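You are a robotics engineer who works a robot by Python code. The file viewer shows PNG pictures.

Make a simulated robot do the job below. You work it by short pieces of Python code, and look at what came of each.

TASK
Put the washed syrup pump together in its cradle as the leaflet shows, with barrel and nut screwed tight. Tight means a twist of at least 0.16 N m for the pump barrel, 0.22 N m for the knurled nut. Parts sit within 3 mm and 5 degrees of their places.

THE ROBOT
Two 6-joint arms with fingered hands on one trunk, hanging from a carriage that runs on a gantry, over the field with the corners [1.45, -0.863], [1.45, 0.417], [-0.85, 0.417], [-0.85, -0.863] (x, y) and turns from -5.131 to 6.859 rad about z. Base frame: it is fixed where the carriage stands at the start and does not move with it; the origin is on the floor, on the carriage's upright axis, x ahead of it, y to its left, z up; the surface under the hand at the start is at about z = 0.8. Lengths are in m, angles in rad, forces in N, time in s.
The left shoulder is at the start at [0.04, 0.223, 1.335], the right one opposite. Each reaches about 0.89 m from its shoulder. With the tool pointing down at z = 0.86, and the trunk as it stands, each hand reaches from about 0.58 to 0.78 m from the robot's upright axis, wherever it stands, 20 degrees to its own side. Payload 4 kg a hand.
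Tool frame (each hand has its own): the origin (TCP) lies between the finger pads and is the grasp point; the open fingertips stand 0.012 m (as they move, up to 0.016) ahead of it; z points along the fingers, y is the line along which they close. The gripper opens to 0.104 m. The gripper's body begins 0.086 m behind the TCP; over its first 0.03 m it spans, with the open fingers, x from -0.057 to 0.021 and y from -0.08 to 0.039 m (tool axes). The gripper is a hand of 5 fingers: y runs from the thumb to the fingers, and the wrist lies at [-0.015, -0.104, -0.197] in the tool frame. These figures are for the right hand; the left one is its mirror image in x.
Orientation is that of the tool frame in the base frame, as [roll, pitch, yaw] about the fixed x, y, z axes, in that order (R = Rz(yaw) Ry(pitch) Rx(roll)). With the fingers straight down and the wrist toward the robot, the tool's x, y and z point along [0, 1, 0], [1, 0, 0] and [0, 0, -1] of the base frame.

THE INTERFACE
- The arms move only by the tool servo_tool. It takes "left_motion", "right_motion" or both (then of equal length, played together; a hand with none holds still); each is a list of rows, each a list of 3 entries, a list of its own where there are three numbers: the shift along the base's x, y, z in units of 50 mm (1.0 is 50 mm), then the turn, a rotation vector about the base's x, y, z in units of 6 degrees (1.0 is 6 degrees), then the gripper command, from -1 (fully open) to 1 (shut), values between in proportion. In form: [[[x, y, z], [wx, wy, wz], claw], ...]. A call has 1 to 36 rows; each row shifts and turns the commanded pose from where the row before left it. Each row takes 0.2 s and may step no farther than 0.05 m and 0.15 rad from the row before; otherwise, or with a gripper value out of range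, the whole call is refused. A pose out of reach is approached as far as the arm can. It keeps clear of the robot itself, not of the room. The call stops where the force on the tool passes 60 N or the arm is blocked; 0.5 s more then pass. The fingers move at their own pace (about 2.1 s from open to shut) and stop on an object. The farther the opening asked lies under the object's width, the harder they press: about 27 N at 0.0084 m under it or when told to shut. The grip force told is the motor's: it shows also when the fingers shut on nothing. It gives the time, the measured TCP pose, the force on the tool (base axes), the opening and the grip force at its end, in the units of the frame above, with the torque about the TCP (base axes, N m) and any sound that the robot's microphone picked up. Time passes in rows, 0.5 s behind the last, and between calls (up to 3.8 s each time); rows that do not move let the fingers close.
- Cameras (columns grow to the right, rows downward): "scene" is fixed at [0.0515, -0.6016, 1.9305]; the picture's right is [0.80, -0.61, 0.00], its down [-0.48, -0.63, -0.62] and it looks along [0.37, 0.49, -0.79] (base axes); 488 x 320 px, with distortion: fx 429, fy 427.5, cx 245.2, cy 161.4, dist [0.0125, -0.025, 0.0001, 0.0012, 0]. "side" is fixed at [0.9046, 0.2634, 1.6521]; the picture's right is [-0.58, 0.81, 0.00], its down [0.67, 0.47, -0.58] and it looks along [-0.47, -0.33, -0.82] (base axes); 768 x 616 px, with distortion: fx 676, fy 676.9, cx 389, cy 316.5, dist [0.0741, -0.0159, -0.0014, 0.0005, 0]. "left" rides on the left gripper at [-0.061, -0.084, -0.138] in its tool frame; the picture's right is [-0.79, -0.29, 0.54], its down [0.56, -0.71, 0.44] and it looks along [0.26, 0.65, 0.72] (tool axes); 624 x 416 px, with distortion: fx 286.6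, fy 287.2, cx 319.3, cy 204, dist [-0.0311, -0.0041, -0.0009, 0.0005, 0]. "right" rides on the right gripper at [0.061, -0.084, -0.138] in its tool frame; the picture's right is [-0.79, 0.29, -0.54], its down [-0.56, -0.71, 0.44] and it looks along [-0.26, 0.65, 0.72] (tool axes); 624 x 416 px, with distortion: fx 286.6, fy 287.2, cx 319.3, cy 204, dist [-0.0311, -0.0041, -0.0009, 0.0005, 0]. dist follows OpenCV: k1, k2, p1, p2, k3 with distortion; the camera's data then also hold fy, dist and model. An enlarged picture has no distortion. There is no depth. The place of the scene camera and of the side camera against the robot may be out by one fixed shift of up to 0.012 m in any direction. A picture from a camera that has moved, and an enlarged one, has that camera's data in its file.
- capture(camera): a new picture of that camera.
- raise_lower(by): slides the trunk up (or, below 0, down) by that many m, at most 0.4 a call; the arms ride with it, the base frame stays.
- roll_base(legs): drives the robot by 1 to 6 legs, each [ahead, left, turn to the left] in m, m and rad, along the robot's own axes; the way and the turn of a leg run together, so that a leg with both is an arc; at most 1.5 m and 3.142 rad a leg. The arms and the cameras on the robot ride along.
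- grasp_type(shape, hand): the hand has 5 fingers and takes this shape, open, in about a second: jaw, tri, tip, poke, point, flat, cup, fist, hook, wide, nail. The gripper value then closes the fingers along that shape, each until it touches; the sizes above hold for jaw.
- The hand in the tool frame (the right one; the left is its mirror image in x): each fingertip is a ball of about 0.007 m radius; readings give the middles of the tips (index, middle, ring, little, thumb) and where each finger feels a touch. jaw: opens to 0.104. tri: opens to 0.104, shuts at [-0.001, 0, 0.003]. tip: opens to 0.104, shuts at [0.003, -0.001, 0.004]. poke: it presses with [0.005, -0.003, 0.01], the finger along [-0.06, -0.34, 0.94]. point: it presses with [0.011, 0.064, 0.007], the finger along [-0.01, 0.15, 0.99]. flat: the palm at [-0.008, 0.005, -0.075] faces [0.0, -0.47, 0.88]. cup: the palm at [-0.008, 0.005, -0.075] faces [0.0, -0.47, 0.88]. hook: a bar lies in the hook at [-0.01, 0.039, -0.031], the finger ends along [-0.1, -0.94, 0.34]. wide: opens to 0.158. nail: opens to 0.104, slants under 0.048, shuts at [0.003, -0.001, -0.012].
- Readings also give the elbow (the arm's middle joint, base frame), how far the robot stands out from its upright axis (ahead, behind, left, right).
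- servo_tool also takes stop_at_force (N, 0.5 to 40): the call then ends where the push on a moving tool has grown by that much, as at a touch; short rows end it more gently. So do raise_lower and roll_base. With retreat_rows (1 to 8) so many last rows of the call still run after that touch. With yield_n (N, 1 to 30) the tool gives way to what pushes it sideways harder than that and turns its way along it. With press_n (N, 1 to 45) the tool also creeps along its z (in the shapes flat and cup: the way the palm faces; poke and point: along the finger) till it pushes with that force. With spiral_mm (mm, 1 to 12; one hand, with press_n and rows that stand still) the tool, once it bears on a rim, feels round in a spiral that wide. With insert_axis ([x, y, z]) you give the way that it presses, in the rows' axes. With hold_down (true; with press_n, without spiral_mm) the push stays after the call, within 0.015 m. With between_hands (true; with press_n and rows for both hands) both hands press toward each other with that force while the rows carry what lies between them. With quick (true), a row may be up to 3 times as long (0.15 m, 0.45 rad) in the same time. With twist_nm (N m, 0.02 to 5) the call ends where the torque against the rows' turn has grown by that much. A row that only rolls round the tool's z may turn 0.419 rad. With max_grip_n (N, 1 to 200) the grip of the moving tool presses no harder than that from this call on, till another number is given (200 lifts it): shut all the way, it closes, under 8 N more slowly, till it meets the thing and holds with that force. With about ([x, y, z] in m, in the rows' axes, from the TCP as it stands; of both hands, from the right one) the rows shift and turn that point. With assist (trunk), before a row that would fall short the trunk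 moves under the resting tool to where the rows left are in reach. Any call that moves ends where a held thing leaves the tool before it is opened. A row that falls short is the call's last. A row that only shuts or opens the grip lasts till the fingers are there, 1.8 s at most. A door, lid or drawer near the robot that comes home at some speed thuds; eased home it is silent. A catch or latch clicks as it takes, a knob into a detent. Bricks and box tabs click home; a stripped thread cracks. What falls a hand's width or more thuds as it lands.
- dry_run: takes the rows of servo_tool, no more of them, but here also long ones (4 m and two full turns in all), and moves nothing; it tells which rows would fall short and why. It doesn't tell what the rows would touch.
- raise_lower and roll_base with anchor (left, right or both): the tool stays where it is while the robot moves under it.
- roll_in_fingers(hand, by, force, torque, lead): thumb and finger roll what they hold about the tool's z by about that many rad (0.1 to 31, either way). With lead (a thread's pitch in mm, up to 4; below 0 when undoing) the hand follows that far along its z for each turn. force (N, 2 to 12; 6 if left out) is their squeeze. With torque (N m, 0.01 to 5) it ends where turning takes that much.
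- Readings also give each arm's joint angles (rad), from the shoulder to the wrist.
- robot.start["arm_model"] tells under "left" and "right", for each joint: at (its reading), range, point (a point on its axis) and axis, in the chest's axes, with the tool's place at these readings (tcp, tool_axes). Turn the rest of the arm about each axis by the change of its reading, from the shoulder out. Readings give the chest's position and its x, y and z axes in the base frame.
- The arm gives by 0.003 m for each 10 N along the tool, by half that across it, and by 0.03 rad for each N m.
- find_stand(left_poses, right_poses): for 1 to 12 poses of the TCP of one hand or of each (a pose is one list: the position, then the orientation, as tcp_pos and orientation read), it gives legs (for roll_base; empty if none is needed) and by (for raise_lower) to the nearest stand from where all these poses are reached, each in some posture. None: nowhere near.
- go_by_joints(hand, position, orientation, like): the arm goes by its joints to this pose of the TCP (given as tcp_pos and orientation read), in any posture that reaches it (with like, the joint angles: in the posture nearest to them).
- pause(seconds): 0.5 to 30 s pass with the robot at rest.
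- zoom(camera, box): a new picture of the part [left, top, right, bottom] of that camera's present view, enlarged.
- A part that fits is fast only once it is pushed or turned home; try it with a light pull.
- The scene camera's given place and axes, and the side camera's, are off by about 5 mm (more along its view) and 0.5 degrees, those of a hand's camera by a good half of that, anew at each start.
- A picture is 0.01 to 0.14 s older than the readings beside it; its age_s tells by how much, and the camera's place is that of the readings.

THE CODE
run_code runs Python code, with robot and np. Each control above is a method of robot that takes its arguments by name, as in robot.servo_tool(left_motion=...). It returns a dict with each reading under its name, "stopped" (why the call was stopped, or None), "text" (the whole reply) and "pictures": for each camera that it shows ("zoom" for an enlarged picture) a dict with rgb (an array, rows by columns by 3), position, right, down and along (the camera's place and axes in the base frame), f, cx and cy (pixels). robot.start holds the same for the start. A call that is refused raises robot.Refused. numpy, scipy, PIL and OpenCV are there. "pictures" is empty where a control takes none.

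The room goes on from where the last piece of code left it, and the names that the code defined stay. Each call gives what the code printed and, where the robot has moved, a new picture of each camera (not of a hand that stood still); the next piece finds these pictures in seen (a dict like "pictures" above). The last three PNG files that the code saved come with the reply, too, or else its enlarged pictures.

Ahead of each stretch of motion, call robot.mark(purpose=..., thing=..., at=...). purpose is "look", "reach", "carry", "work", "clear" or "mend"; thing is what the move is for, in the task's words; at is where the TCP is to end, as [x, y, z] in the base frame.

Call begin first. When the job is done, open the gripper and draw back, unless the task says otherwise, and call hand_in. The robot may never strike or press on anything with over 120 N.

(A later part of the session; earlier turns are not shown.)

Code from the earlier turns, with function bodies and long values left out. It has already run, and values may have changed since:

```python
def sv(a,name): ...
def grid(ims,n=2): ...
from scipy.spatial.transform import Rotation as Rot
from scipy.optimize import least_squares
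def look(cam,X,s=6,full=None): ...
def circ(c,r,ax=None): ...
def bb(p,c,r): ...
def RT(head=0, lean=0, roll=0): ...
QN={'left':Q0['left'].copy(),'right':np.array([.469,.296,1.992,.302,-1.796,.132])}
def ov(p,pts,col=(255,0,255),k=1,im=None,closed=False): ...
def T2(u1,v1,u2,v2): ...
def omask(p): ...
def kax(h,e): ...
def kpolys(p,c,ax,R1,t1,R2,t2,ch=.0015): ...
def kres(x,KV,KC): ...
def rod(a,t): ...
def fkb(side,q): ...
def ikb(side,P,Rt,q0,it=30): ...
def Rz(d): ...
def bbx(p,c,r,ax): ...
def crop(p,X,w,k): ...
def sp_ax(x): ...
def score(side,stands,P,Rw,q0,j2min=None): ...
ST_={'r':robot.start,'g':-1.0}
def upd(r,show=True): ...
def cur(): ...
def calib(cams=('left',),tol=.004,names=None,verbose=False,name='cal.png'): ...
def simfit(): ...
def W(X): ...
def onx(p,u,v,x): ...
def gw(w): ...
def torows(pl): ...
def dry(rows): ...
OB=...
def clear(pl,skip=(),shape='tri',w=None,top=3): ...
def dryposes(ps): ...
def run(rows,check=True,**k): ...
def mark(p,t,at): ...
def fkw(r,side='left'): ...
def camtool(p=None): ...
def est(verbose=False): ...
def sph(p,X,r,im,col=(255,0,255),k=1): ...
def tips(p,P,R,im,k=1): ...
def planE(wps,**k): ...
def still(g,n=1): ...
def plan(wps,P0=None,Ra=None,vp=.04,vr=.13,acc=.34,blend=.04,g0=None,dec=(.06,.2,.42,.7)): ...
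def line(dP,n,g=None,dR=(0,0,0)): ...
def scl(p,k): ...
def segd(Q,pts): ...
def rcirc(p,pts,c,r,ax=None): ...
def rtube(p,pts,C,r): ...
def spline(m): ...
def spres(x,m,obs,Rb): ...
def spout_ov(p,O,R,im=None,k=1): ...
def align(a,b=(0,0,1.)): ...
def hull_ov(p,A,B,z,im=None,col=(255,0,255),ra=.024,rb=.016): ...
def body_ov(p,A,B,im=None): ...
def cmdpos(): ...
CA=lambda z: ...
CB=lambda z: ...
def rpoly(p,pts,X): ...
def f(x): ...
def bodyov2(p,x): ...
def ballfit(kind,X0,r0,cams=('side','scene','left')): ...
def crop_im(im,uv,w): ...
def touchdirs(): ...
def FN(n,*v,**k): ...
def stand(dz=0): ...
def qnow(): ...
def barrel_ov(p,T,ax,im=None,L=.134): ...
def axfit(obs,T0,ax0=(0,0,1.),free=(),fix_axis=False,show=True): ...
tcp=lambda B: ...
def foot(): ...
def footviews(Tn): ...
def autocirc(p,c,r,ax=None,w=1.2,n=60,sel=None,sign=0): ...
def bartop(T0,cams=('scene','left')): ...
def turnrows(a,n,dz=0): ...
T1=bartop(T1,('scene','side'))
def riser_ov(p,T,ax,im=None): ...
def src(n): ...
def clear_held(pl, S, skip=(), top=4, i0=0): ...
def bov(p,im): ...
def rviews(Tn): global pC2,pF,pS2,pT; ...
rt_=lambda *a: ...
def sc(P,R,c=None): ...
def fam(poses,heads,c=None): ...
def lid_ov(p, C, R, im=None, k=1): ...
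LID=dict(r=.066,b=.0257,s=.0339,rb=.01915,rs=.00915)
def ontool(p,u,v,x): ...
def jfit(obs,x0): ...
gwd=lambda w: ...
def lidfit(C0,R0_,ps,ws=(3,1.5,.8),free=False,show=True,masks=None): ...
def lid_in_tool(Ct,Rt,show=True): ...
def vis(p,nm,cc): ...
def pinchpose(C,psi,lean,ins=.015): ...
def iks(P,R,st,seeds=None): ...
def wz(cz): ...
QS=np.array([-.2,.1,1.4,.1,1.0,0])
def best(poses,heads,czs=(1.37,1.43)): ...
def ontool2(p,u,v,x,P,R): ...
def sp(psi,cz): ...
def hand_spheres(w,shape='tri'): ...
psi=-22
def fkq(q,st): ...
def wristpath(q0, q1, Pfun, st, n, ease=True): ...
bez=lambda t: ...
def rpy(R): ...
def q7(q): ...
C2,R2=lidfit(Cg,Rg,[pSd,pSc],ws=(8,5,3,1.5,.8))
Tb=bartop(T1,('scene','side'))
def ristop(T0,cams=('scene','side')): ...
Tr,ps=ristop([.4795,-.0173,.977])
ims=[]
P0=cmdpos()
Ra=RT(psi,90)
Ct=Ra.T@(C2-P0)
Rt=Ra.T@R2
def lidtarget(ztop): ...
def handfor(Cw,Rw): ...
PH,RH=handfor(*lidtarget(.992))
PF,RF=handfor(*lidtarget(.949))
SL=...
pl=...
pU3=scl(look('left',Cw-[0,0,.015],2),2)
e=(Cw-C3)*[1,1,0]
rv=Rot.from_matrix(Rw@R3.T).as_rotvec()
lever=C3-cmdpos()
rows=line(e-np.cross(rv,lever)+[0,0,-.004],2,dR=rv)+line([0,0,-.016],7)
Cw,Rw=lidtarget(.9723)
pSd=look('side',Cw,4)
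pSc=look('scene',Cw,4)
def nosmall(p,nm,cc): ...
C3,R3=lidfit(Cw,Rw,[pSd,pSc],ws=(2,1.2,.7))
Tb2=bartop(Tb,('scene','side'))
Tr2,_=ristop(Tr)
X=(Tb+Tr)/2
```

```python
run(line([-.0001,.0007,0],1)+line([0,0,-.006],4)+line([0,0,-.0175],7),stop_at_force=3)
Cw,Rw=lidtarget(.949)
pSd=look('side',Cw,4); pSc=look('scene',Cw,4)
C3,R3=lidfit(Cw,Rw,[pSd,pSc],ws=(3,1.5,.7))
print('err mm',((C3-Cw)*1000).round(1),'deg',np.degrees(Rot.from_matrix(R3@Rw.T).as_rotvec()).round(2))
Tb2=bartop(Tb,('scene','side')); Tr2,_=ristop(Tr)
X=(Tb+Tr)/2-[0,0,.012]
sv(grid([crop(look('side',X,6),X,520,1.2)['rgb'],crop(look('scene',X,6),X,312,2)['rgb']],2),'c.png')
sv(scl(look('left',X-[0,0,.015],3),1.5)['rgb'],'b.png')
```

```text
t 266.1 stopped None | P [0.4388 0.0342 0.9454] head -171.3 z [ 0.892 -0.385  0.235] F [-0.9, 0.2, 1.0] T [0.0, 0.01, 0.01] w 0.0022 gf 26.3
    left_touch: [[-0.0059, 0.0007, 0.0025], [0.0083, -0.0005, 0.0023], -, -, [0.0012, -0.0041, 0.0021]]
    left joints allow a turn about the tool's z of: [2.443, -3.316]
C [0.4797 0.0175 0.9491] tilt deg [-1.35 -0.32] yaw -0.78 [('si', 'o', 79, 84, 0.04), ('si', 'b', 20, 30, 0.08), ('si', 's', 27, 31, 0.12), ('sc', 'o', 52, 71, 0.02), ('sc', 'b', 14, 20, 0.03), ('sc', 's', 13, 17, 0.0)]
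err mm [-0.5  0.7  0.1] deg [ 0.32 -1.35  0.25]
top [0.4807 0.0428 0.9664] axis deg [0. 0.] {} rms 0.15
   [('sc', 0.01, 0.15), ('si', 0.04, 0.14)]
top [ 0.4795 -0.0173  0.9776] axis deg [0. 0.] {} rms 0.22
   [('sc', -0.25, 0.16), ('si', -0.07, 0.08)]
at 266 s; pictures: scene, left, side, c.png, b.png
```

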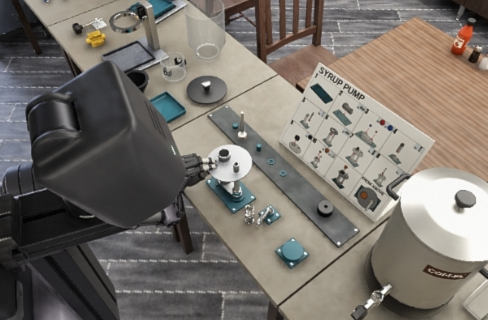

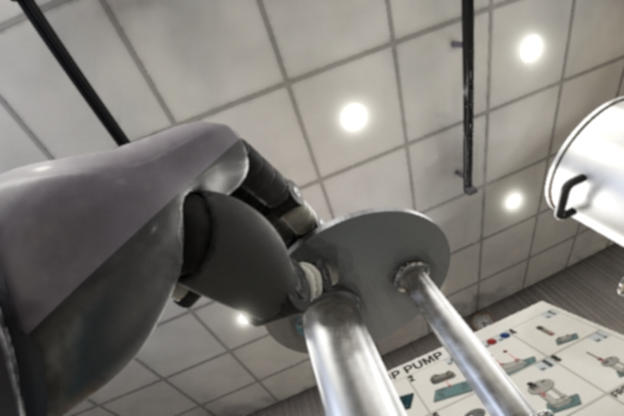

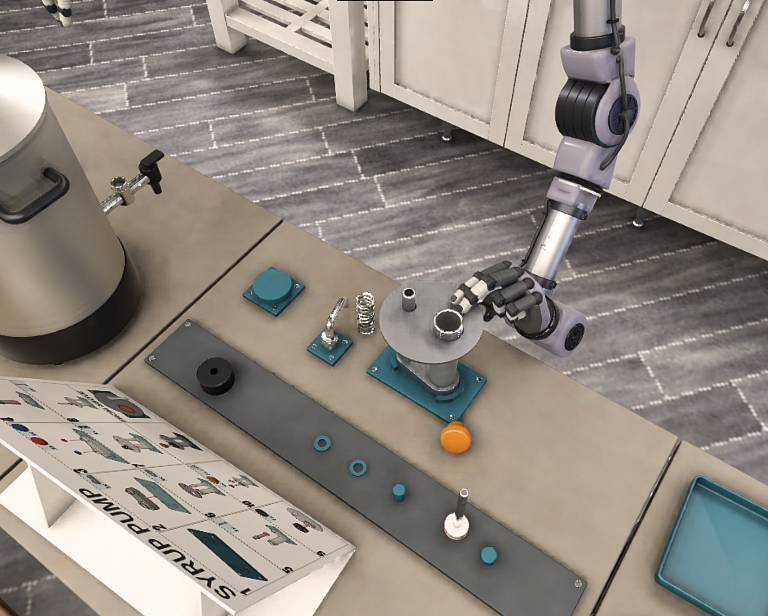

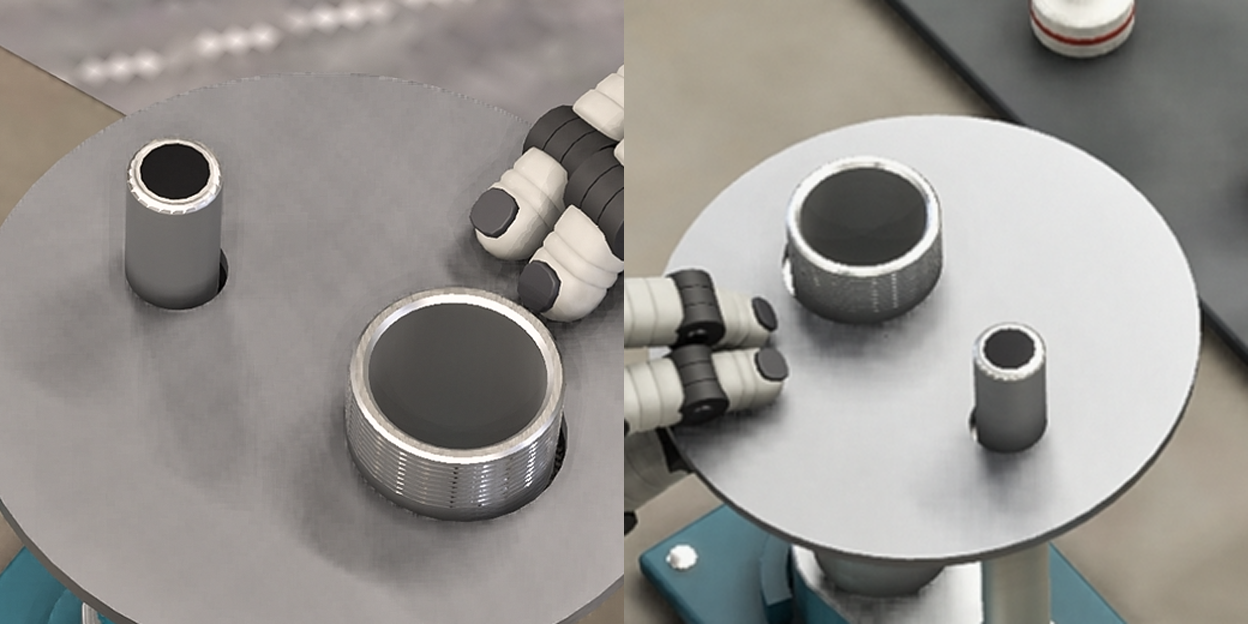

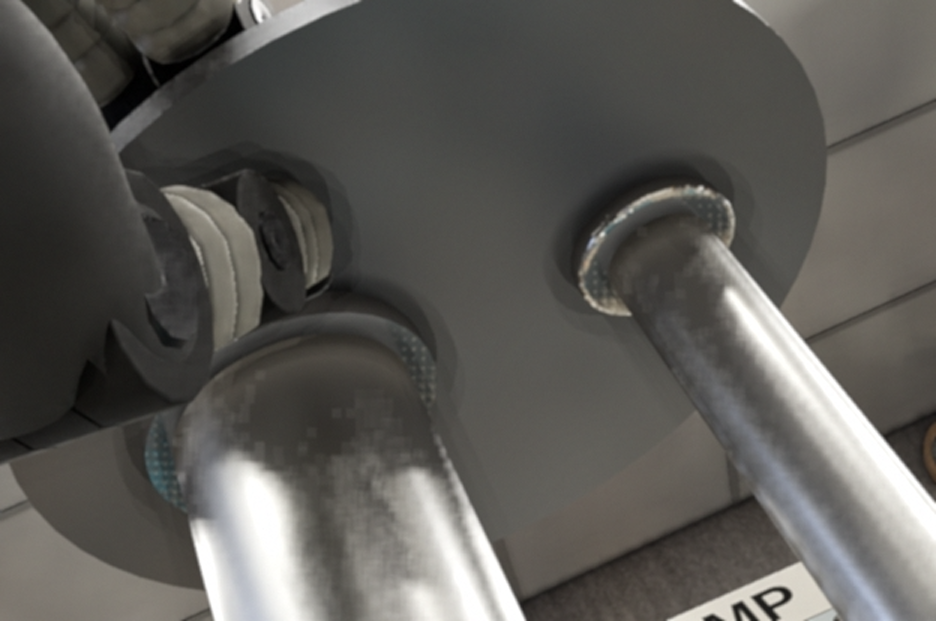

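```python
OB['lidP']=('c',.4795,.017,.066,.945,.9495); OB['pump']=('c',.4802,.0429,.0187,.8,.967)
SPR=W([.4607,-.1045,.876]); print(SPR)
ps=[crop(look('side',SPR-[0,0,.03],6),SPR-[0,0,.035],480,1.3),crop(look('scene',SPR-[0,0,.03],6),SPR-[0,0,.035],260,2.4)]
ims=[]
for p in ps:
    im=ov(p,circ(SPR,.013),(255,0,255),1,None,True); ims.append(ov(p,circ(SPR-[0,0,.0735],.013),(255,0,255),1,im,True))
sv(grid(ims,2),'a.png')
s0=stand()
for hd in (0,-20,-40,-55,-70):
  for ro in (0,10,20):
    R=RT(hd,0,ro); P=SPR-[0,0,.007]; g=gw(.046)
    c=clear([(P+[0,0,dz],R,g) for dz in (0,.02,.04,.06,.08,.1)],skip=('spring',),top=2)
    c2=clear([(Tb+[0,0,.013],R,g)],skip=('pump',),top=1)
    ms=[[round(float(score('left',[stand(dz)],X,R,QN['left'])[0][0]),2) for X in (P,Tb+[0,0,.08])] for dz in (0,.04,.08)]
    print(hd,ro,c,c2,ms)
```

```text
[ 0.4611 -0.1043  0.8758]
0 0 [('lidP', np.float64(-2.3), 0), ('tube', np.float64(8.1), 0)] [('lidP', np.float64(18.6), 0)] [[0.58, -1.0], [0.62, -1.0], [0.59, 0.43]]
0 10 [('lidP', np.float64(7.8), 2), ('tube', np.float64(7.8), 0)] [('lidP', np.float64(17.5), 0)] [[0.42, -1.0], [0.41, 0.34], [0.41, 0.42]]
0 20 [('tube', np.float64(6.7), 0), ('spoutS', np.float64(12.1), 0)] [('lidP', np.float64(16.3), 0)] [[0.23, 0.31], [0.24, 0.38], [0.26, 0.46]]
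-20 0 [('tube', np.float64(-1.3), 0), ('lidP', np.float64(5.8), 2)] [('lidP', np.float64(18.6), 0)] [[0.56, -1.0], [0.67, -1.0], [0.79, -1.0]]
-20 10 [('tube', np.float64(-1.6), 0), ('lidP', np.float64(12.3), 2)] [('lidP', np.float64(17.5), 0)] [[0.57, -1.0], [0.64, -1.0], [0.6, 0.43]]
-20 20 [('tube', np.float64(-2.3), 0), ('spoutS', np.float64(14.2), 0)] [('lidP', np.float64(16.3), 0)] [[0.42, -1.0], [0.41, 0.32], [0.41, 0.4]]
-40 0 [('tube', np.float64(-4.0), 0), ('riserP', np.float64(9.3), 0)] [('lidP', np.float64(18.6), 0)] [[0.58, -1.0], [0.69, -1.0], [0.81, -1.0]]
-40 10 [('tube', np.float64(-4.7), 0), ('nozzle', np.float64(11.7), 0)] [('lidP', np.float64(17.5), 0)] [[0.54, -1.0], [0.65, -1.0], [0.77, -1.0]]
-40 20 [('tube', np.float64(-5.1), 0), ('nozzle', np.float64(10.5), 0)] [('lidP', np.float64(16.3), 0)] [[0.53, -1.0], [0.65, -1.0], [0.64, -1.0]]
-55 0 [('tube', np.float64(-3.1), 0), ('riserP', np.float64(3.6), 0)] [('riserP', np.float64(14.2), 0)] [[0.63, -1.0], [0.74, -1.0], [0.86, 0.53]]
-55 10 [('tube', np.float64(-1.8), 0), ('nozzle', np.float64(4.0), 0)] [('riserP', np.float64(12.5), 0)] [[0.56, -1.0], [0.66, -1.0], [0.79, -1.0]]
-55 20 [('tube', np.float64(-0.6), 0), ('nozzle', np.float64(2.9), 0)] [('riserP', np.float64(10.8), 0)] [[0.51, -1.0], [0.63, -1.0], [0.75, -1.0]]
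-70 0 [('tube', np.float64(-5.3), 0), ('nozzle', np.float64(-1.1), 0)] [('riserP', np.float64(10.6), 0)] [[0.66, -1.0], [0.71, 0.73], [0.76, 0.77]]
-70 10 [('tube', np.float64(-4.7), 0), ('nozzle', np.float64(-1.6), 0)] [('riserP', np.float64(9.4), 0)] [[0.6, -1.0], [0.71, -1.0], [0.83, 0.35]]
-70 20 [('tube', np.float64(-3.2), 0), ('nozzle', np.float64(-2.3), 0)] [('riserP', np.float64(8.0), 0)] [[0.53, -1.0], [0.64, -1.0], [0.76, -1.0]]
at 266 s; pictures: a.png
```

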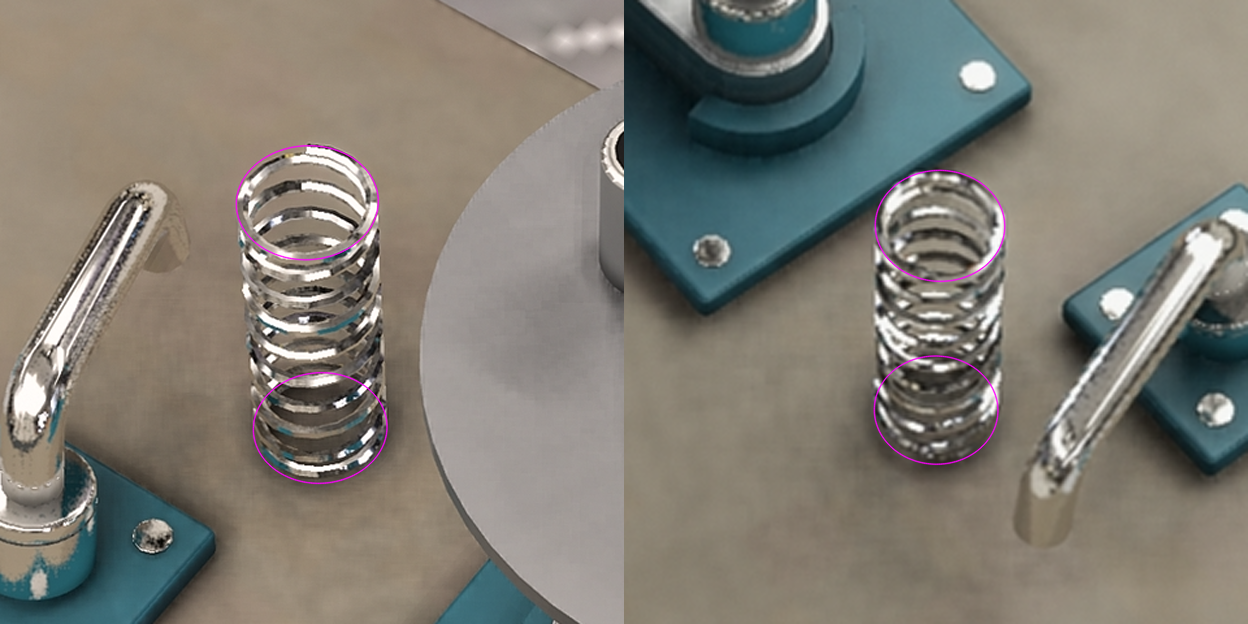

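```python
OB['tube']=('c',.488,-.139,.007,.84,.859); OB['nozzle']=('c',.458,-.149,.007,.83,.859)
Rs=RT(5,0,15); Ps=SPR-[0,0,.008]
P0=cmdpos(); Ra=cur()[1]; uu=np.r_[Ra[:2,2],0]; uu/=np.linalg.norm(uu)
Pr=P0-uu*.045; gr=gw(.026)
print(clear([(P0-uu*d,Ra,gr) for d in np.linspace(0,.045,10)]))
for dz in (.07,):
    st=stand(dz); qa=score('left',[st],Pr+[0,0,dz],Ra,QS)[1][0]
    for Pt in ([.43,-.13,.96],[.445,-.125,.93],[.452,-.118,.91]):
        m,qb,_=score('left',[st],Pt,Rs,QN['left']); qb=qb[0]
        Q=qa+(qb-qa)*np.linspace(0,1,41)[:,None]; Pp,Rr,_=fkq(Q,st)
        print(Pt,m.round(2),qa.round(2),qb.round(2)); print(Pp[::5].round(3).tolist()); print(clear([(p_,R_,gr) for p_,R_ in zip(Pp,Rr)],top=4))
```

```text
[('lidP', np.float64(4.9), 0), ('pump', np.float64(8.2), 0), ('table', np.float64(11.0), 0)]
[0.43, -0.13, 0.96] [0.01] [-0.19  0.43  0.88  0.24  1.75  0.2 ] [-0.03 -0.17  1.91 -0.6  -1.33  0.24]
[[0.398, 0.053, 1.015], [0.455, -0.014, 0.979], [0.495, -0.076, 0.948], [0.521, -0.125, 0.925], [0.534, -0.156, 0.911], [0.534, -0.168, 0.909], [0.518, -0.163, 0.917], [0.484, -0.147, 0.935], [0.43, -0.13, 0.96]]
[('lidP', np.float64(-14.8), 12), ('riserP', np.float64(-12.8), 10), ('collar', np.float64(-0.2), 11), ('pump', np.float64(10.2), 7)]
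[0.445, -0.125, 0.93] [0.11] [-0.19  0.43  0.88  0.24  1.75  0.2 ] [-0.02 -0.11  1.8  -0.57 -1.26  0.32]
[[0.398, 0.053, 1.015], [0.454, -0.009, 0.978], [0.494, -0.067, 0.944], [0.521, -0.113, 0.916], [0.534, -0.143, 0.897], [0.534, -0.156, 0.888], [0.521, -0.153, 0.892], [0.492, -0.14, 0.906], [0.445, -0.125, 0.93]]
[('lidP', np.float64(-20.5), 14), ('riserP', np.float64(-13.4), 10), ('collar', np.float64(-9.1), 12), ('pump', np.float64(5.0), 7)]
[0.452, -0.118, 0.91] [0.18] [-0.19  0.43  0.88  0.24  1.75  0.2 ] [-0.02 -0.08  1.74 -0.55 -1.21  0.36]
[[0.398, 0.053, 1.015], [0.453, -0.006, 0.977], [0.493, -0.06, 0.941], [0.519, -0.104, 0.91], [0.533, -0.133, 0.888], [0.534, -0.146, 0.876], [0.521, -0.144, 0.876], [0.495, -0.133, 0.888], [0.452, -0.118, 0.91]]
[('lidP', np.float64(-20.9), 16), ('riserP', np.float64(-16.3), 12), ('collar', np.float64(-12.9), 12), ('spoutS', np.float64(-5.0), 25)]
at 266 s; pictures: scene, side
```

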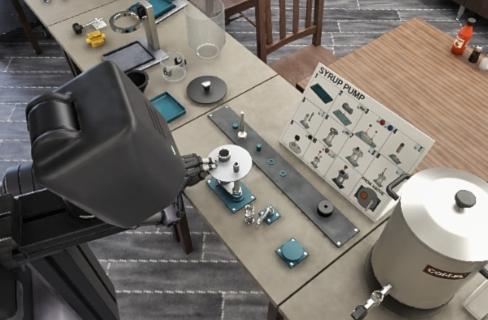

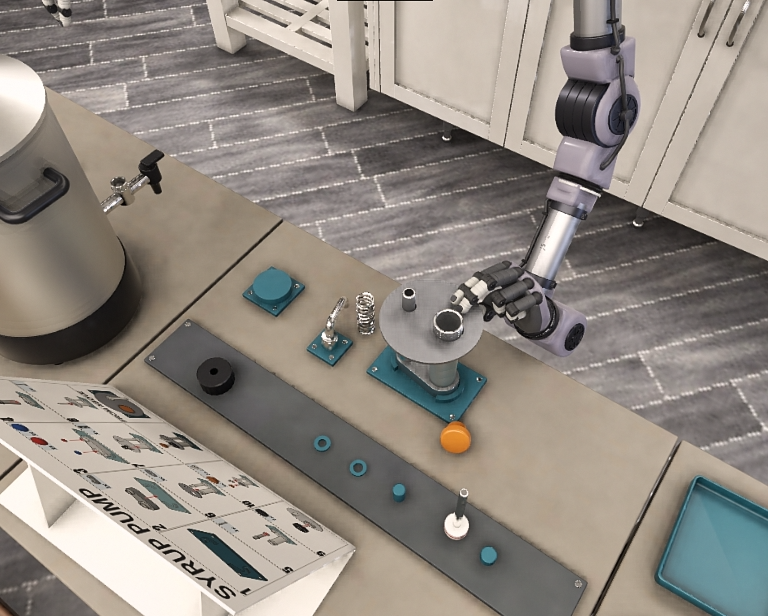

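```python
dz=.06; st=stand(dz); Pa=Pr+[0,0,dz]; qa=score('left',[st],Pa,Ra,QS)[1][0]
Ph=Ps+[-.004,-.001,.032]
m,qb,_=score('left',[st],Ph,Rs,QN['left']); qb=qb[0]; print(m,qb.round(2))
c1=np.array([.385,-.03,1.0]); c2=np.array([.40,-.115,.96])
bz=lambda t:(1-t)**3*Pa+3*t*(1-t)**2*c1+3*t*t*(1-t)*c2+t**3*Ph
wp=wristpath(qa,qb,bz,st,20,ease=False)
for t,p_,R_,q in wp: print(round(t,2),p_.round(3),q.round(2),clear([(p_,R_,gw(.046))],top=2))
```

```text
[0.2692] [-0.01 -0.04  1.74 -0.51 -1.21  0.36]
0.0 [0.398 0.053 1.005] [-0.19  0.43  0.88  0.24  1.75  0.2 ] [('lidP', np.float64(22.5), 0), ('pump', np.float64(47.5), 0)]
0.05 [0.396 0.041 1.004] [-0.29  0.47  1.03  0.2   1.6   0.21] [('lidP', np.float64(20.9), 0), ('pump', np.float64(51.2), 0)]
0.1 [0.395 0.028 1.002] [-0.38  0.52  1.17  0.17  1.46  0.22] [('lidP', np.float64(20.2), 0), ('pump', np.float64(55.9), 0)]
0.15 [0.394 0.016 1.   ] [-0.47  0.57  1.29  0.13  1.31  0.23] [('lidP', np.float64(20.1), 0), ('pump', np.float64(60.9), 0)]
0.2 [0.394 0.004 0.998] [-0.54  0.64  1.4   0.09  1.16  0.23] [('lidP', np.float64(20.7), 0), ('pump', np.float64(65.8), 0)]
0.25 [ 0.394 -0.008  0.995] [-0.6   0.71  1.5   0.05  1.01  0.24] [('lidP', np.float64(21.5), 0), ('pump', np.float64(70.2), 0)]
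0.3 [ 0.394 -0.019  0.991] [-0.65  0.78  1.6   0.02  0.86  0.25] [('lidP', np.float64(22.3), 0), ('riserP', np.float64(67.8), 0)]
0.35 [ 0.395 -0.031  0.987] [-0.68  0.83  1.68 -0.02  0.72  0.26] [('lidP', np.float64(23.2), 0), ('riserP', np.float64(67.1), 0)]
0.4 [ 0.397 -0.041  0.983] [-0.7   0.84  1.76 -0.06  0.57  0.27] [('lidP', np.float64(24.6), 0), ('riserP', np.float64(67.9), 0)]
0.45 [ 0.399 -0.051  0.978] [-0.7   0.81  1.82 -0.1   0.42  0.27] [('lidP', np.float64(27.1), 0), ('riserP', np.float64(66.7), 0)]
0.5 [ 0.401 -0.061  0.973] [-0.68  0.73  1.88 -0.13  0.27  0.28] [('lidP', np.float64(31.4), 0), ('riserP', np.float64(64.2), 0)]
0.55 [ 0.404 -0.07   0.967] [-0.65  0.61  1.93 -0.17  0.12  0.29] [('lidP', np.float64(37.2), 0), ('riserP', np.float64(62.4), 0)]
0.6 [ 0.408 -0.078  0.961] [-0.61  0.49  1.96 -0.21 -0.03  0.3 ] [('lidP', np.float64(43.8), 0), ('riserP', np.float64(60.2), 0)]
0.65 [ 0.412 -0.085  0.955] [-0.56  0.37  1.99 -0.25 -0.17  0.31] [('lidP', np.float64(44.2), 0), ('riserP', np.float64(56.5), 0)]
0.7 [ 0.417 -0.091  0.948] [-0.51  0.26  2.   -0.28 -0.32  0.32] [('lidP', np.float64(39.3), 0), ('riserP', np.float64(52.3), 0)]
0.75 [ 0.422 -0.096  0.941] [-0.45  0.16  2.01 -0.32 -0.47  0.32] [('lidP', np.float64(34.7), 0), ('riserP', np.float64(48.2), 0)]
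0.8 [ 0.428 -0.101  0.933] [-0.38  0.09  1.99 -0.36 -0.62  0.33] [('lidP', np.float64(30.4), 0), ('riserP', np.float64(44.6), 0)]
0.85 [ 0.434 -0.104  0.925] [-0.3   0.04  1.96 -0.4  -0.77  0.34] [('lidP', np.float64(24.9), 0), ('riserP', np.float64(41.7), 0)]
0.9 [ 0.441 -0.105  0.917] [-0.22  0.    1.91 -0.43 -0.91  0.35] [('lidP', np.float64(18.5), 0), ('spring', np.float64(34.5), 0)]
0.95 [ 0.449 -0.106  0.909] [-0.12 -0.02  1.84 -0.47 -1.06  0.36] [('lidP', np.float64(13.3), 0), ('spring', np.float64(23.3), 0)]
1.0 [ 0.457 -0.105  0.9  ] [-0.01 -0.04  1.74 -0.51 -1.21  0.36] [('lidP', np.float64(10.7), 0), ('spring', np.float64(14.5), 0)]
at 266 s; pictures: none, as the robot has not moved
```

```python
def softpath(qa,qb,Pfun,st,n,wq=(.3,1.5,.3,.3,3,.3),wr=.6):
    Ra_=fkq(qa,st)[1][0]; Rb_=fkq(qb,st)[1][0]; rv=Rot.from_matrix(Rb_@Ra_.T).as_rotvec(); out=[]; q=qa.copy()
    for t in np.linspace(0,1,n+1):
        ql=qa+(qb-qa)*t; Rl_=Rot.from_rotvec(rv*t).as_matrix()@Ra_
        def f(x):
            p,R,_=fkq(x,st); return np.r_[(p[0]-Pfun(t))*200,(x-ql)*wq,wr*Rot.from_matrix(R[0]@Rl_.T).as_rotvec()]
        q=least_squares(f,q).x; p,R,_=fkq(q,st); out.append((t,p[0],R[0],q.copy()))
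    return out
c1=np.array([.39,-.03,1.005]); c2=np.array([.42,-.125,.97])
wp=softpath(qa,qb,bz,st,20)
for t,p_,R_,q in wp: print(round(t,2),p_.round(3),q.round(2),R_[:,2].round(2),clear([(p_,R_,gw(.046))],top=2))
i1,i2=9,15
Q=wp[i1][3]+(wp[i2][3]-wp[i1][3])*np.linspace(0,1,21)[:,None]; Pp,Rr,_=fkq(Q,st)
print(Pp[::4].round(3).tolist(),clear([(p_,R_,gw(.046)) for p_,R_ in zip(Pp,Rr)],top=3))
```

```text
0.0 [0.398 0.053 1.005] [-0.19  0.43  0.88  0.24  1.75  0.2 ] [ 0.89 -0.39  0.24] [('lidP', np.float64(22.5), 0), ('pump', np.float64(47.5), 0)]
0.05 [0.397 0.041 1.004] [-0.28  0.42  1.05  0.27  1.61  0.16] [ 0.92 -0.36  0.18] [('lidP', np.float64(20.8), 0), ('pump', np.float64(49.6), 0)]
0.1 [0.397 0.028 1.004] [-0.36  0.41  1.21  0.3   1.46  0.1 ] [ 0.94 -0.33  0.11] [('lidP', np.float64(19.5), 0), ('pump', np.float64(53.4), 0)]
0.15 [0.397 0.016 1.002] [-0.43  0.4   1.35  0.34  1.31  0.05] [ 0.95 -0.3   0.03] [('lidP', np.float64(18.8), 0), ('pump', np.float64(58.7), 0)]
0.2 [0.397 0.003 1.001] [-0.49  0.38  1.48  0.38  1.17 -0.02] [ 0.96 -0.27 -0.05] [('lidP', np.float64(18.9), 0), ('pump', np.float64(65.1), 0)]
0.25 [ 0.399 -0.009  0.998] [-0.54  0.37  1.59  0.43  1.02 -0.09] [ 0.96 -0.25 -0.14] [('lidP', np.float64(20.2), 0), ('collar', np.float64(66.4), 0)]
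0.3 [ 0.4   -0.021  0.995] [-0.57  0.36  1.7   0.49  0.88 -0.17] [ 0.95 -0.22 -0.22] [('lidP', np.float64(22.8), 0), ('collar', np.float64(66.3), 0)]
0.35 [ 0.402 -0.033  0.992] [-0.6   0.35  1.8   0.55  0.74 -0.26] [ 0.93 -0.2  -0.31] [('lidP', np.float64(26.3), 0), ('riserP', np.float64(61.8), 0)]
0.4 [ 0.405 -0.044  0.988] [-0.62  0.36  1.88  0.62  0.6  -0.37] [ 0.9  -0.19 -0.39] [('lidP', np.float64(29.8), 0), ('riserP', np.float64(58.2), 0)]
0.45 [ 0.407 -0.055  0.984] [-0.63  0.39  1.93  0.64  0.48 -0.47] [ 0.87 -0.18 -0.45] [('lidP', np.float64(31.9), 0), ('riserP', np.float64(57.9), 0)]
0.5 [ 0.411 -0.065  0.979] [-0.63  0.43  1.96  0.57  0.35 -0.5 ] [ 0.84 -0.18 -0.52] [('lidP', np.float64(32.3), 0), ('riserP', np.float64(61.6), 0)]
0.55 [ 0.414 -0.074  0.973] [-0.62  0.49  1.97  0.28  0.18 -0.3 ] [ 0.77 -0.16 -0.62] [('lidP', np.float64(31.8), 0), ('riserP', np.float64(64.7), 0)]
0.6 [ 0.418 -0.082  0.967] [-0.57  0.42  1.96 -0.35 -0.07  0.27] [ 0.68 -0.03 -0.73] [('lidP', np.float64(37.9), 0), ('riserP', np.float64(62.3), 0)]
0.65 [ 0.422 -0.089  0.961] [-0.52  0.29  1.95 -0.55 -0.21  0.5 ] [ 0.63  0.04 -0.78] [('lidP', np.float64(47.3), 0), ('riserP', np.float64(59.4), 0)]
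0.7 [ 0.426 -0.096  0.953] [-0.47  0.17  1.95 -0.6  -0.34  0.56] [ 0.58  0.07 -0.81] [('lidP', np.float64(44.4), 0), ('riserP', np.float64(54.0), 0)]
0.75 [ 0.431 -0.101  0.946] [-0.41  0.09  1.96 -0.55 -0.48  0.52] [ 0.51  0.08 -0.86] [('lidP', np.float64(38.5), 0), ('riserP', np.float64(48.7), 0)]
0.8 [ 0.436 -0.104  0.938] [-0.35  0.05  1.96 -0.49 -0.62  0.45] [ 0.43  0.1  -0.9 ] [('lidP', np.float64(33.1), 0), ('riserP', np.float64(44.2), 0)]
0.85 [ 0.441 -0.107  0.929] [-0.28  0.01  1.94 -0.46 -0.77  0.4 ] [ 0.33  0.13 -0.93] [('lidP', np.float64(27.2), 0), ('riserP', np.float64(41.2), 0)]
0.9 [ 0.446 -0.108  0.92 ] [-0.2  -0.01  1.9  -0.46 -0.92  0.38] [ 0.23  0.16 -0.96] [('lidP', np.float64(20.6), 0), ('spring', np.float64(37.8), 0)]
0.95 [ 0.452 -0.107  0.91 ] [-0.11 -0.03  1.83 -0.48 -1.06  0.37] [ 0.11  0.21 -0.97] [('lidP', np.float64(14.5), 0), ('spring', np.float64(25.6), 0)]
1.0 [ 0.457 -0.105  0.9  ] [-0.01 -0.04  1.74 -0.51 -1.21  0.36] [-0.02  0.26 -0.97] [('lidP', np.float64(10.7), 0), ('spring', np.float64(14.5), 0)]
[[0.407, -0.055, 0.984], [0.411, -0.091, 0.972], [0.414, -0.112, 0.958], [0.42, -0.12, 0.946], [0.426, -0.115, 0.941], [0.431, -0.101, 0.946]] [('lidP', np.float64(31.9), 0), ('riserP', np.float64(48.7), 20), ('spring', np.float64(56.4), 17)]
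at 266 s; pictures: none, as the robot has not moved
```

```python
for PA,RA in ((np.array([.385,-.03,.995]),RT(-18,70)),(np.array([.38,-.03,1.0]),RT(-20,62))):
    mA,qA,_=score('left',[st],PA,RA,np.array([-.6,.3,1.8,.3,.7,0])); qA=qA[0]
    for i2 in (16,18,20):
        Q=qA+(wp[i2][3]-qA)*np.linspace(0,1,21)[:,None]; Pp,Rr,_=fkq(Q,st)
        print(qA.round(2),i2,Pp[::4].round(3).tolist(),clear([(p_,R_,gw(.046)) for p_,R_ in zip(Pp,Rr)],top=3))
    pl=plan([(P0-uu*.05,Ra,gr),(PA-[0,0,dz],RA,gw(.046))],P0,Ra,vp=.025,blend=.02,g0=gr)
    print(len(pl)-1,clear(pl,top=3),[clear([x],top=1)[0][:2] for x in pl],dry(still(gr)+torows(pl)))
```

```text
[-0.67  0.42  1.83  0.53  0.74 -0.16] 16 [[0.385, -0.03, 0.995], [0.398, -0.08, 0.973], [0.411, -0.111, 0.952], [0.423, -0.124, 0.937], [0.432, -0.12, 0.932], [0.436, -0.104, 0.938]] [('lidP', np.float64(33.0), 19), ('riserP', np.float64(44.2), 20), ('spring', np.float64(47.2), 16)]
[-0.67  0.42  1.83  0.53  0.74 -0.16] 18 [[0.385, -0.03, 0.995], [0.408, -0.082, 0.963], [0.427, -0.114, 0.935], [0.442, -0.125, 0.916], [0.45, -0.121, 0.91], [0.446, -0.108, 0.92]] [('lidP', np.float64(20.6), 19), ('spring', np.float64(25.2), 15), ('riserP', np.float64(38.9), 20)]
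[-0.67  0.42  1.83  0.53  0.74 -0.16] 20 [[0.385, -0.03, 0.995], [0.418, -0.081, 0.947], [0.445, -0.109, 0.907], [0.463, -0.117, 0.882], [0.468, -0.112, 0.879], [0.457, -0.105, 0.9]] [('spring', np.float64(1.3), 15), ('lidP', np.float64(10.2), 7), ('tube', np.float64(14.5), 15)]
10 [('lidP', np.float64(4.9), 0), ('pump', np.float64(8.2), 0), ('table', np.float64(11.0), 0)] [('lidP', np.float64(4.9)), ('lidP', np.float64(6.7)), ('lidP', np.float64(7.5)), ('lidP', np.float64(20.2)), ('lidP', np.float64(18.6)), ('lidP', np.float64(15.7)), ('lidP', np.float64(15.2)), ('lidP', np.float64(16.3)), ('lidP', np.float64(17.7)), ('lidP', np.float64(18.6)), ('lidP', np.float64(18.9))] every row is in reach
[-0.78  0.57  2.01  0.83  0.59 -0.37] 16 [[0.38, -0.03, 1.0], [0.388, -0.074, 0.981], [0.399, -0.102, 0.96], [0.413, -0.115, 0.943], [0.426, -0.114, 0.934], [0.436, -0.104, 0.938]] [('lidP', np.float64(32.6), 19), ('riserP', np.float64(44.2), 20), ('spring', np.float64(51.1), 18)]
[-0.78  0.57  2.01  0.83  0.59 -0.37] 18 [[0.38, -0.03, 1.0], [0.395, -0.076, 0.972], [0.412, -0.105, 0.943], [0.43, -0.116, 0.92], [0.443, -0.115, 0.912], [0.446, -0.108, 0.92]] [('lidP', np.float64(19.4), 19), ('spring', np.float64(31.3), 17), ('riserP', np.float64(38.9), 20)]
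[-0.78  0.57  2.01  0.83  0.59 -0.37] 20 [[0.38, -0.03, 1.0], [0.404, -0.075, 0.957], [0.429, -0.098, 0.914], [0.449, -0.105, 0.886], [0.46, -0.104, 0.88], [0.457, -0.105, 0.9]] [('spring', np.float64(8.0), 14), ('lidP', np.float64(8.8), 9), ('tube', np.float64(17.3), 15)]
11 [('lidP', np.float64(4.9), 0), ('pump', np.float64(8.2), 0), ('table', np.float64(11.0), 0)] [('lidP', np.float64(4.9)), ('lidP', np.float64(6.7)), ('lidP', np.float64(7.5)), ('lidP', np.float64(19.9)), ('lidP', np.float64(20.6)), ('lidP', np.float64(18.3)), ('lidP', np.float64(17.5)), ('lidP', np.float64(18.2)), ('lidP', np.float64(19.7)), ('lidP', np.float64(21.1)), ('lidP', np.float64(21.9)), ('lidP', np.float64(22.1))] every row is in reach
at 266 s; pictures: scene, side
```

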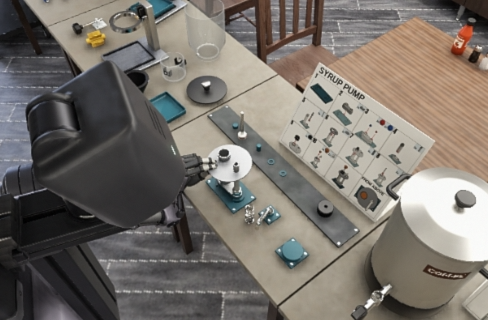

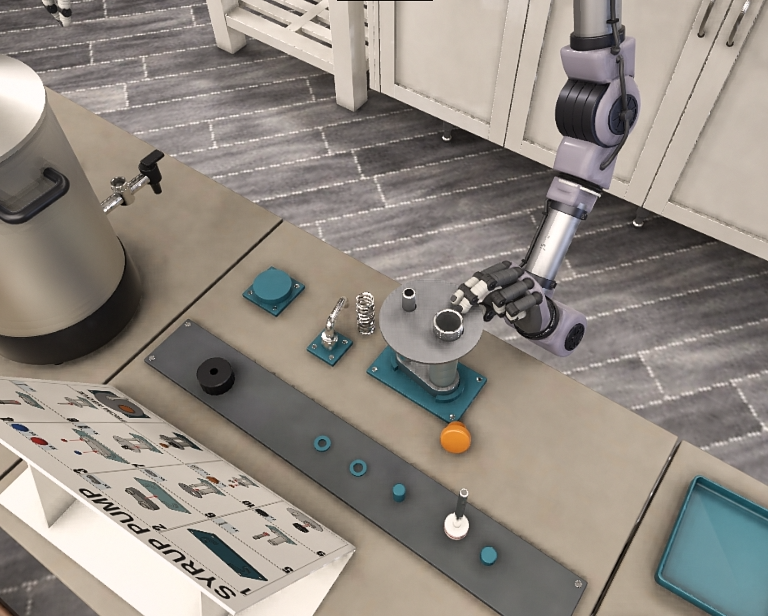

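```python
PA,RA=np.array([.385,-.03,.995]),RT(-18,70)
pl=plan([(P0-uu*.055,Ra,gr),(PA-[0,0,dz],RA,gw(.046))],P0,Ra,vp=.025,blend=.018,g0=gr,acc=.25)
mark('clear','lid',PA-[0,0,dz])
run(still(gr)+torows(pl))
mark('reach','spring',Ps)
upd(robot.raise_lower(by=dz))
r=robot.go_by_joints(hand='left',position=wp[16][1].tolist(),orientation=rpy(wp[16][2]),like=q7(wp[16][3])); upd(r); print(r['left_joint angles'])
Cw,Rw=lidtarget(.949)
pSd=look('side',Cw,4); pSc=look('scene',Cw,4)
C3,R3=lidfit(Cw,Rw,[pSd,pSc],ws=(3,1.5,.7))
Tb2=bartop(Tb,('scene','side'))
sv(grid([lid_ov(crop(pSd,Cw,560,1.1),C3,R3),lid_ov(crop(pSc,Cw,308,2),C3,R3)],2),'c.png')
```

```text
t 269.9 stopped None | P [ 0.3854 -0.0305  0.9359] head -18.0 z [ 0.893 -0.29  -0.343] F [0.0, 0.4, 0.0] T [0.0, 0.0, 0.0] w 0.0447 gf 0.0
    left joints allow a turn about the tool's z of: [1.571, -2.094]
t 271.1 stopped None | P [ 0.3848 -0.0299  0.9958] head -18.2 z [ 0.894 -0.293 -0.339] F [-0.3, -0.6, -1.5] T [-0.01, 0.01, -0.01] w 0.0446 gf 0.1
t 273.4 stopped None | P [ 0.4369 -0.1034  0.9381] head -7.8 z [ 0.429  0.094 -0.898] F [0.0, -1.3, -0.1] T [0.03, 0.02, 0.02] w 0.045 gf 0.1
[-0.353, 0.045, 0.0, 1.965, -0.489, -0.62, 0.452]
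C [0.4802 0.0176 0.9486] tilt deg [-0.   -0.05] yaw -1.32 [('si', 'o', 84, 86, -0.02), ('si', 'b', 22, 30, 0.11), ('si', 's', 25, 28, 0.05), ('sc', 'o', 52, 67, -0.02), ('sc', 'b', 12, 20, -0.16), ('sc', 's', 21, 26, 0.02)]
top [0.4807 0.0428 0.9664] axis deg [-0.  0.] {} rms 0.16
   [('sc', 0.03, 0.18), ('si', 0.02, 0.14)]
at 273 s; pictures: scene, right, left, side, c.png
```

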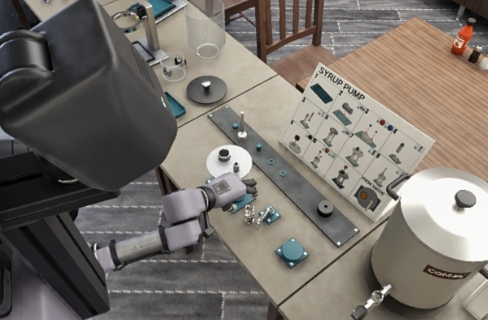

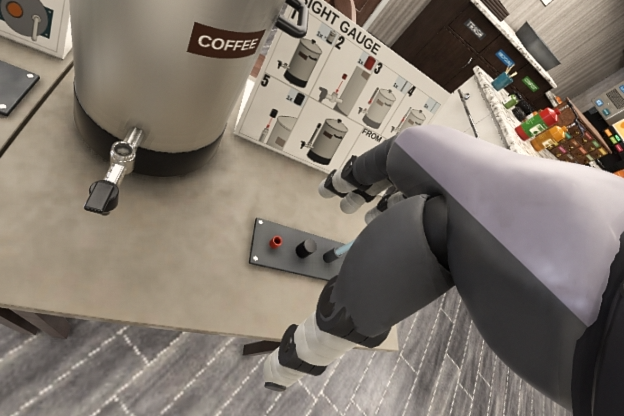

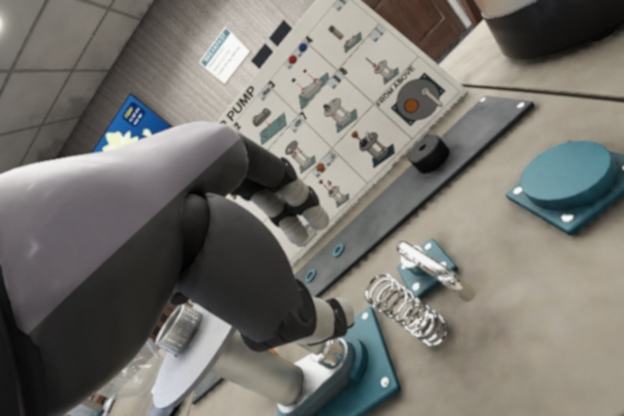

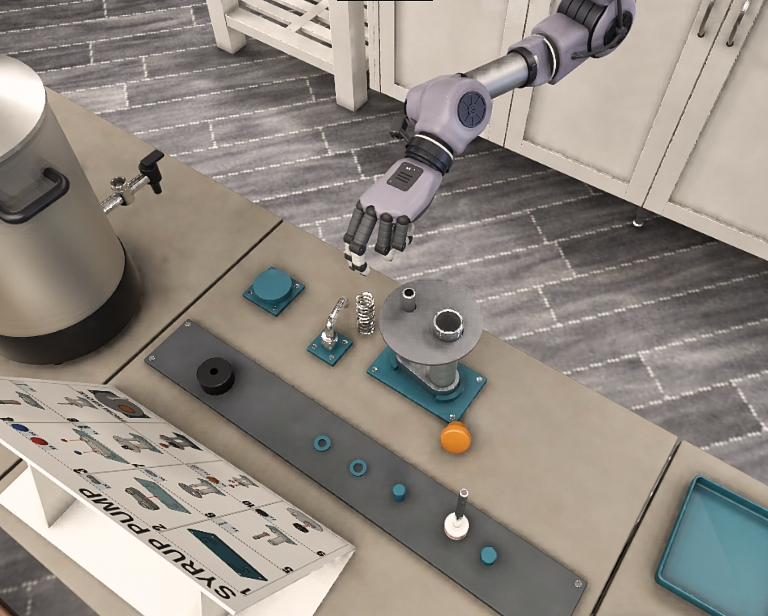

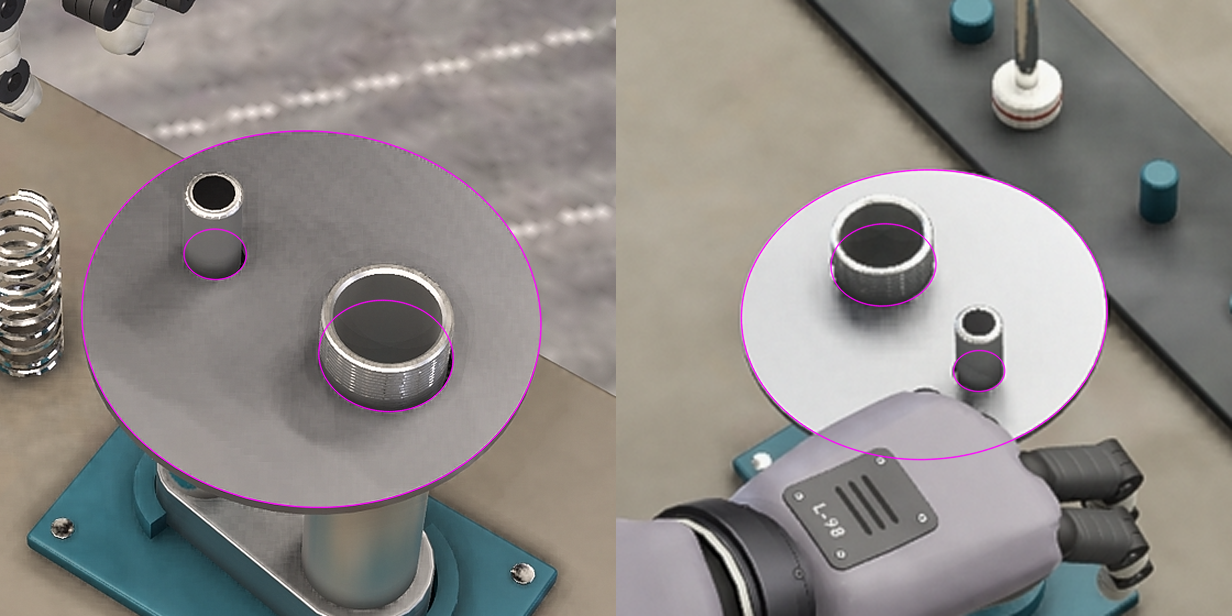

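```python
Ps=SPR-[0,0,.009]-Rs@np.array([.001,-.001,.004])
P0=cmdpos(); Ra=cur()[1]
pl=plan([(Ps+[0,-.003,.034],Rs),(Ps,Rs)],P0,Ra,vp=.016,vr=.1,blend=.015)
print(len(pl)-1,clear(pl,top=4))
pl0=scl(look('left',SPR-[0,0,.03],4),1.5)
im=ov(pl0,circ(SPR,.013),(255,0,255),1,None,True); sv(ov(pl0,circ(SPR-[0,0,.0735],.013),(255,0,255),1,im,True),'a.png')
run(torows(pl),stop_at_force=None) if False else run(torows(pl))
Pe,Re=est(True); print('spring in tool',(Re.T@(SPR-[0,0,.009]-Pe)*1000).round(1))
p=scl(look('left',SPR-[0,0,.015],3),1.5); im=ov(p,circ(SPR,.013),(255,0,255),1,None,True); sv(ov(p,circ(SPR-[0,0,.0735],.013),(255,0,255),1,im,True),'b.png')
X=SPR+[0,.02,.02]; sv(scl(look('side',X,5),1.2)['rgb'],'c.png')
```

```text
11 [('spring', np.float64(9.5), 11), ('spoutS', np.float64(12.4), 11), ('lidP', np.float64(13.9), 7), ('tube', np.float64(14.1), 11)]
t 276.0 stopped None | P [ 0.4635 -0.105   0.8708] head 5.0 z [-0.029  0.264 -0.964] F [-1.1, 0.6, -0.4] T [-0.01, 0.01, 0.03] w 0.045 gf 0.1
    left joints allow a turn about the tool's z of: [2.443, -2.443]
read [ 0.4635 -0.105   0.8708] fk [ 0.4649 -0.1057  0.8711] cam [ 0.4629 -0.1053  0.8707]
spring in tool [ 0.1 -2.5  4.2]
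at 276 s; pictures: scene, left, side, a.png, b.png, c.png
```

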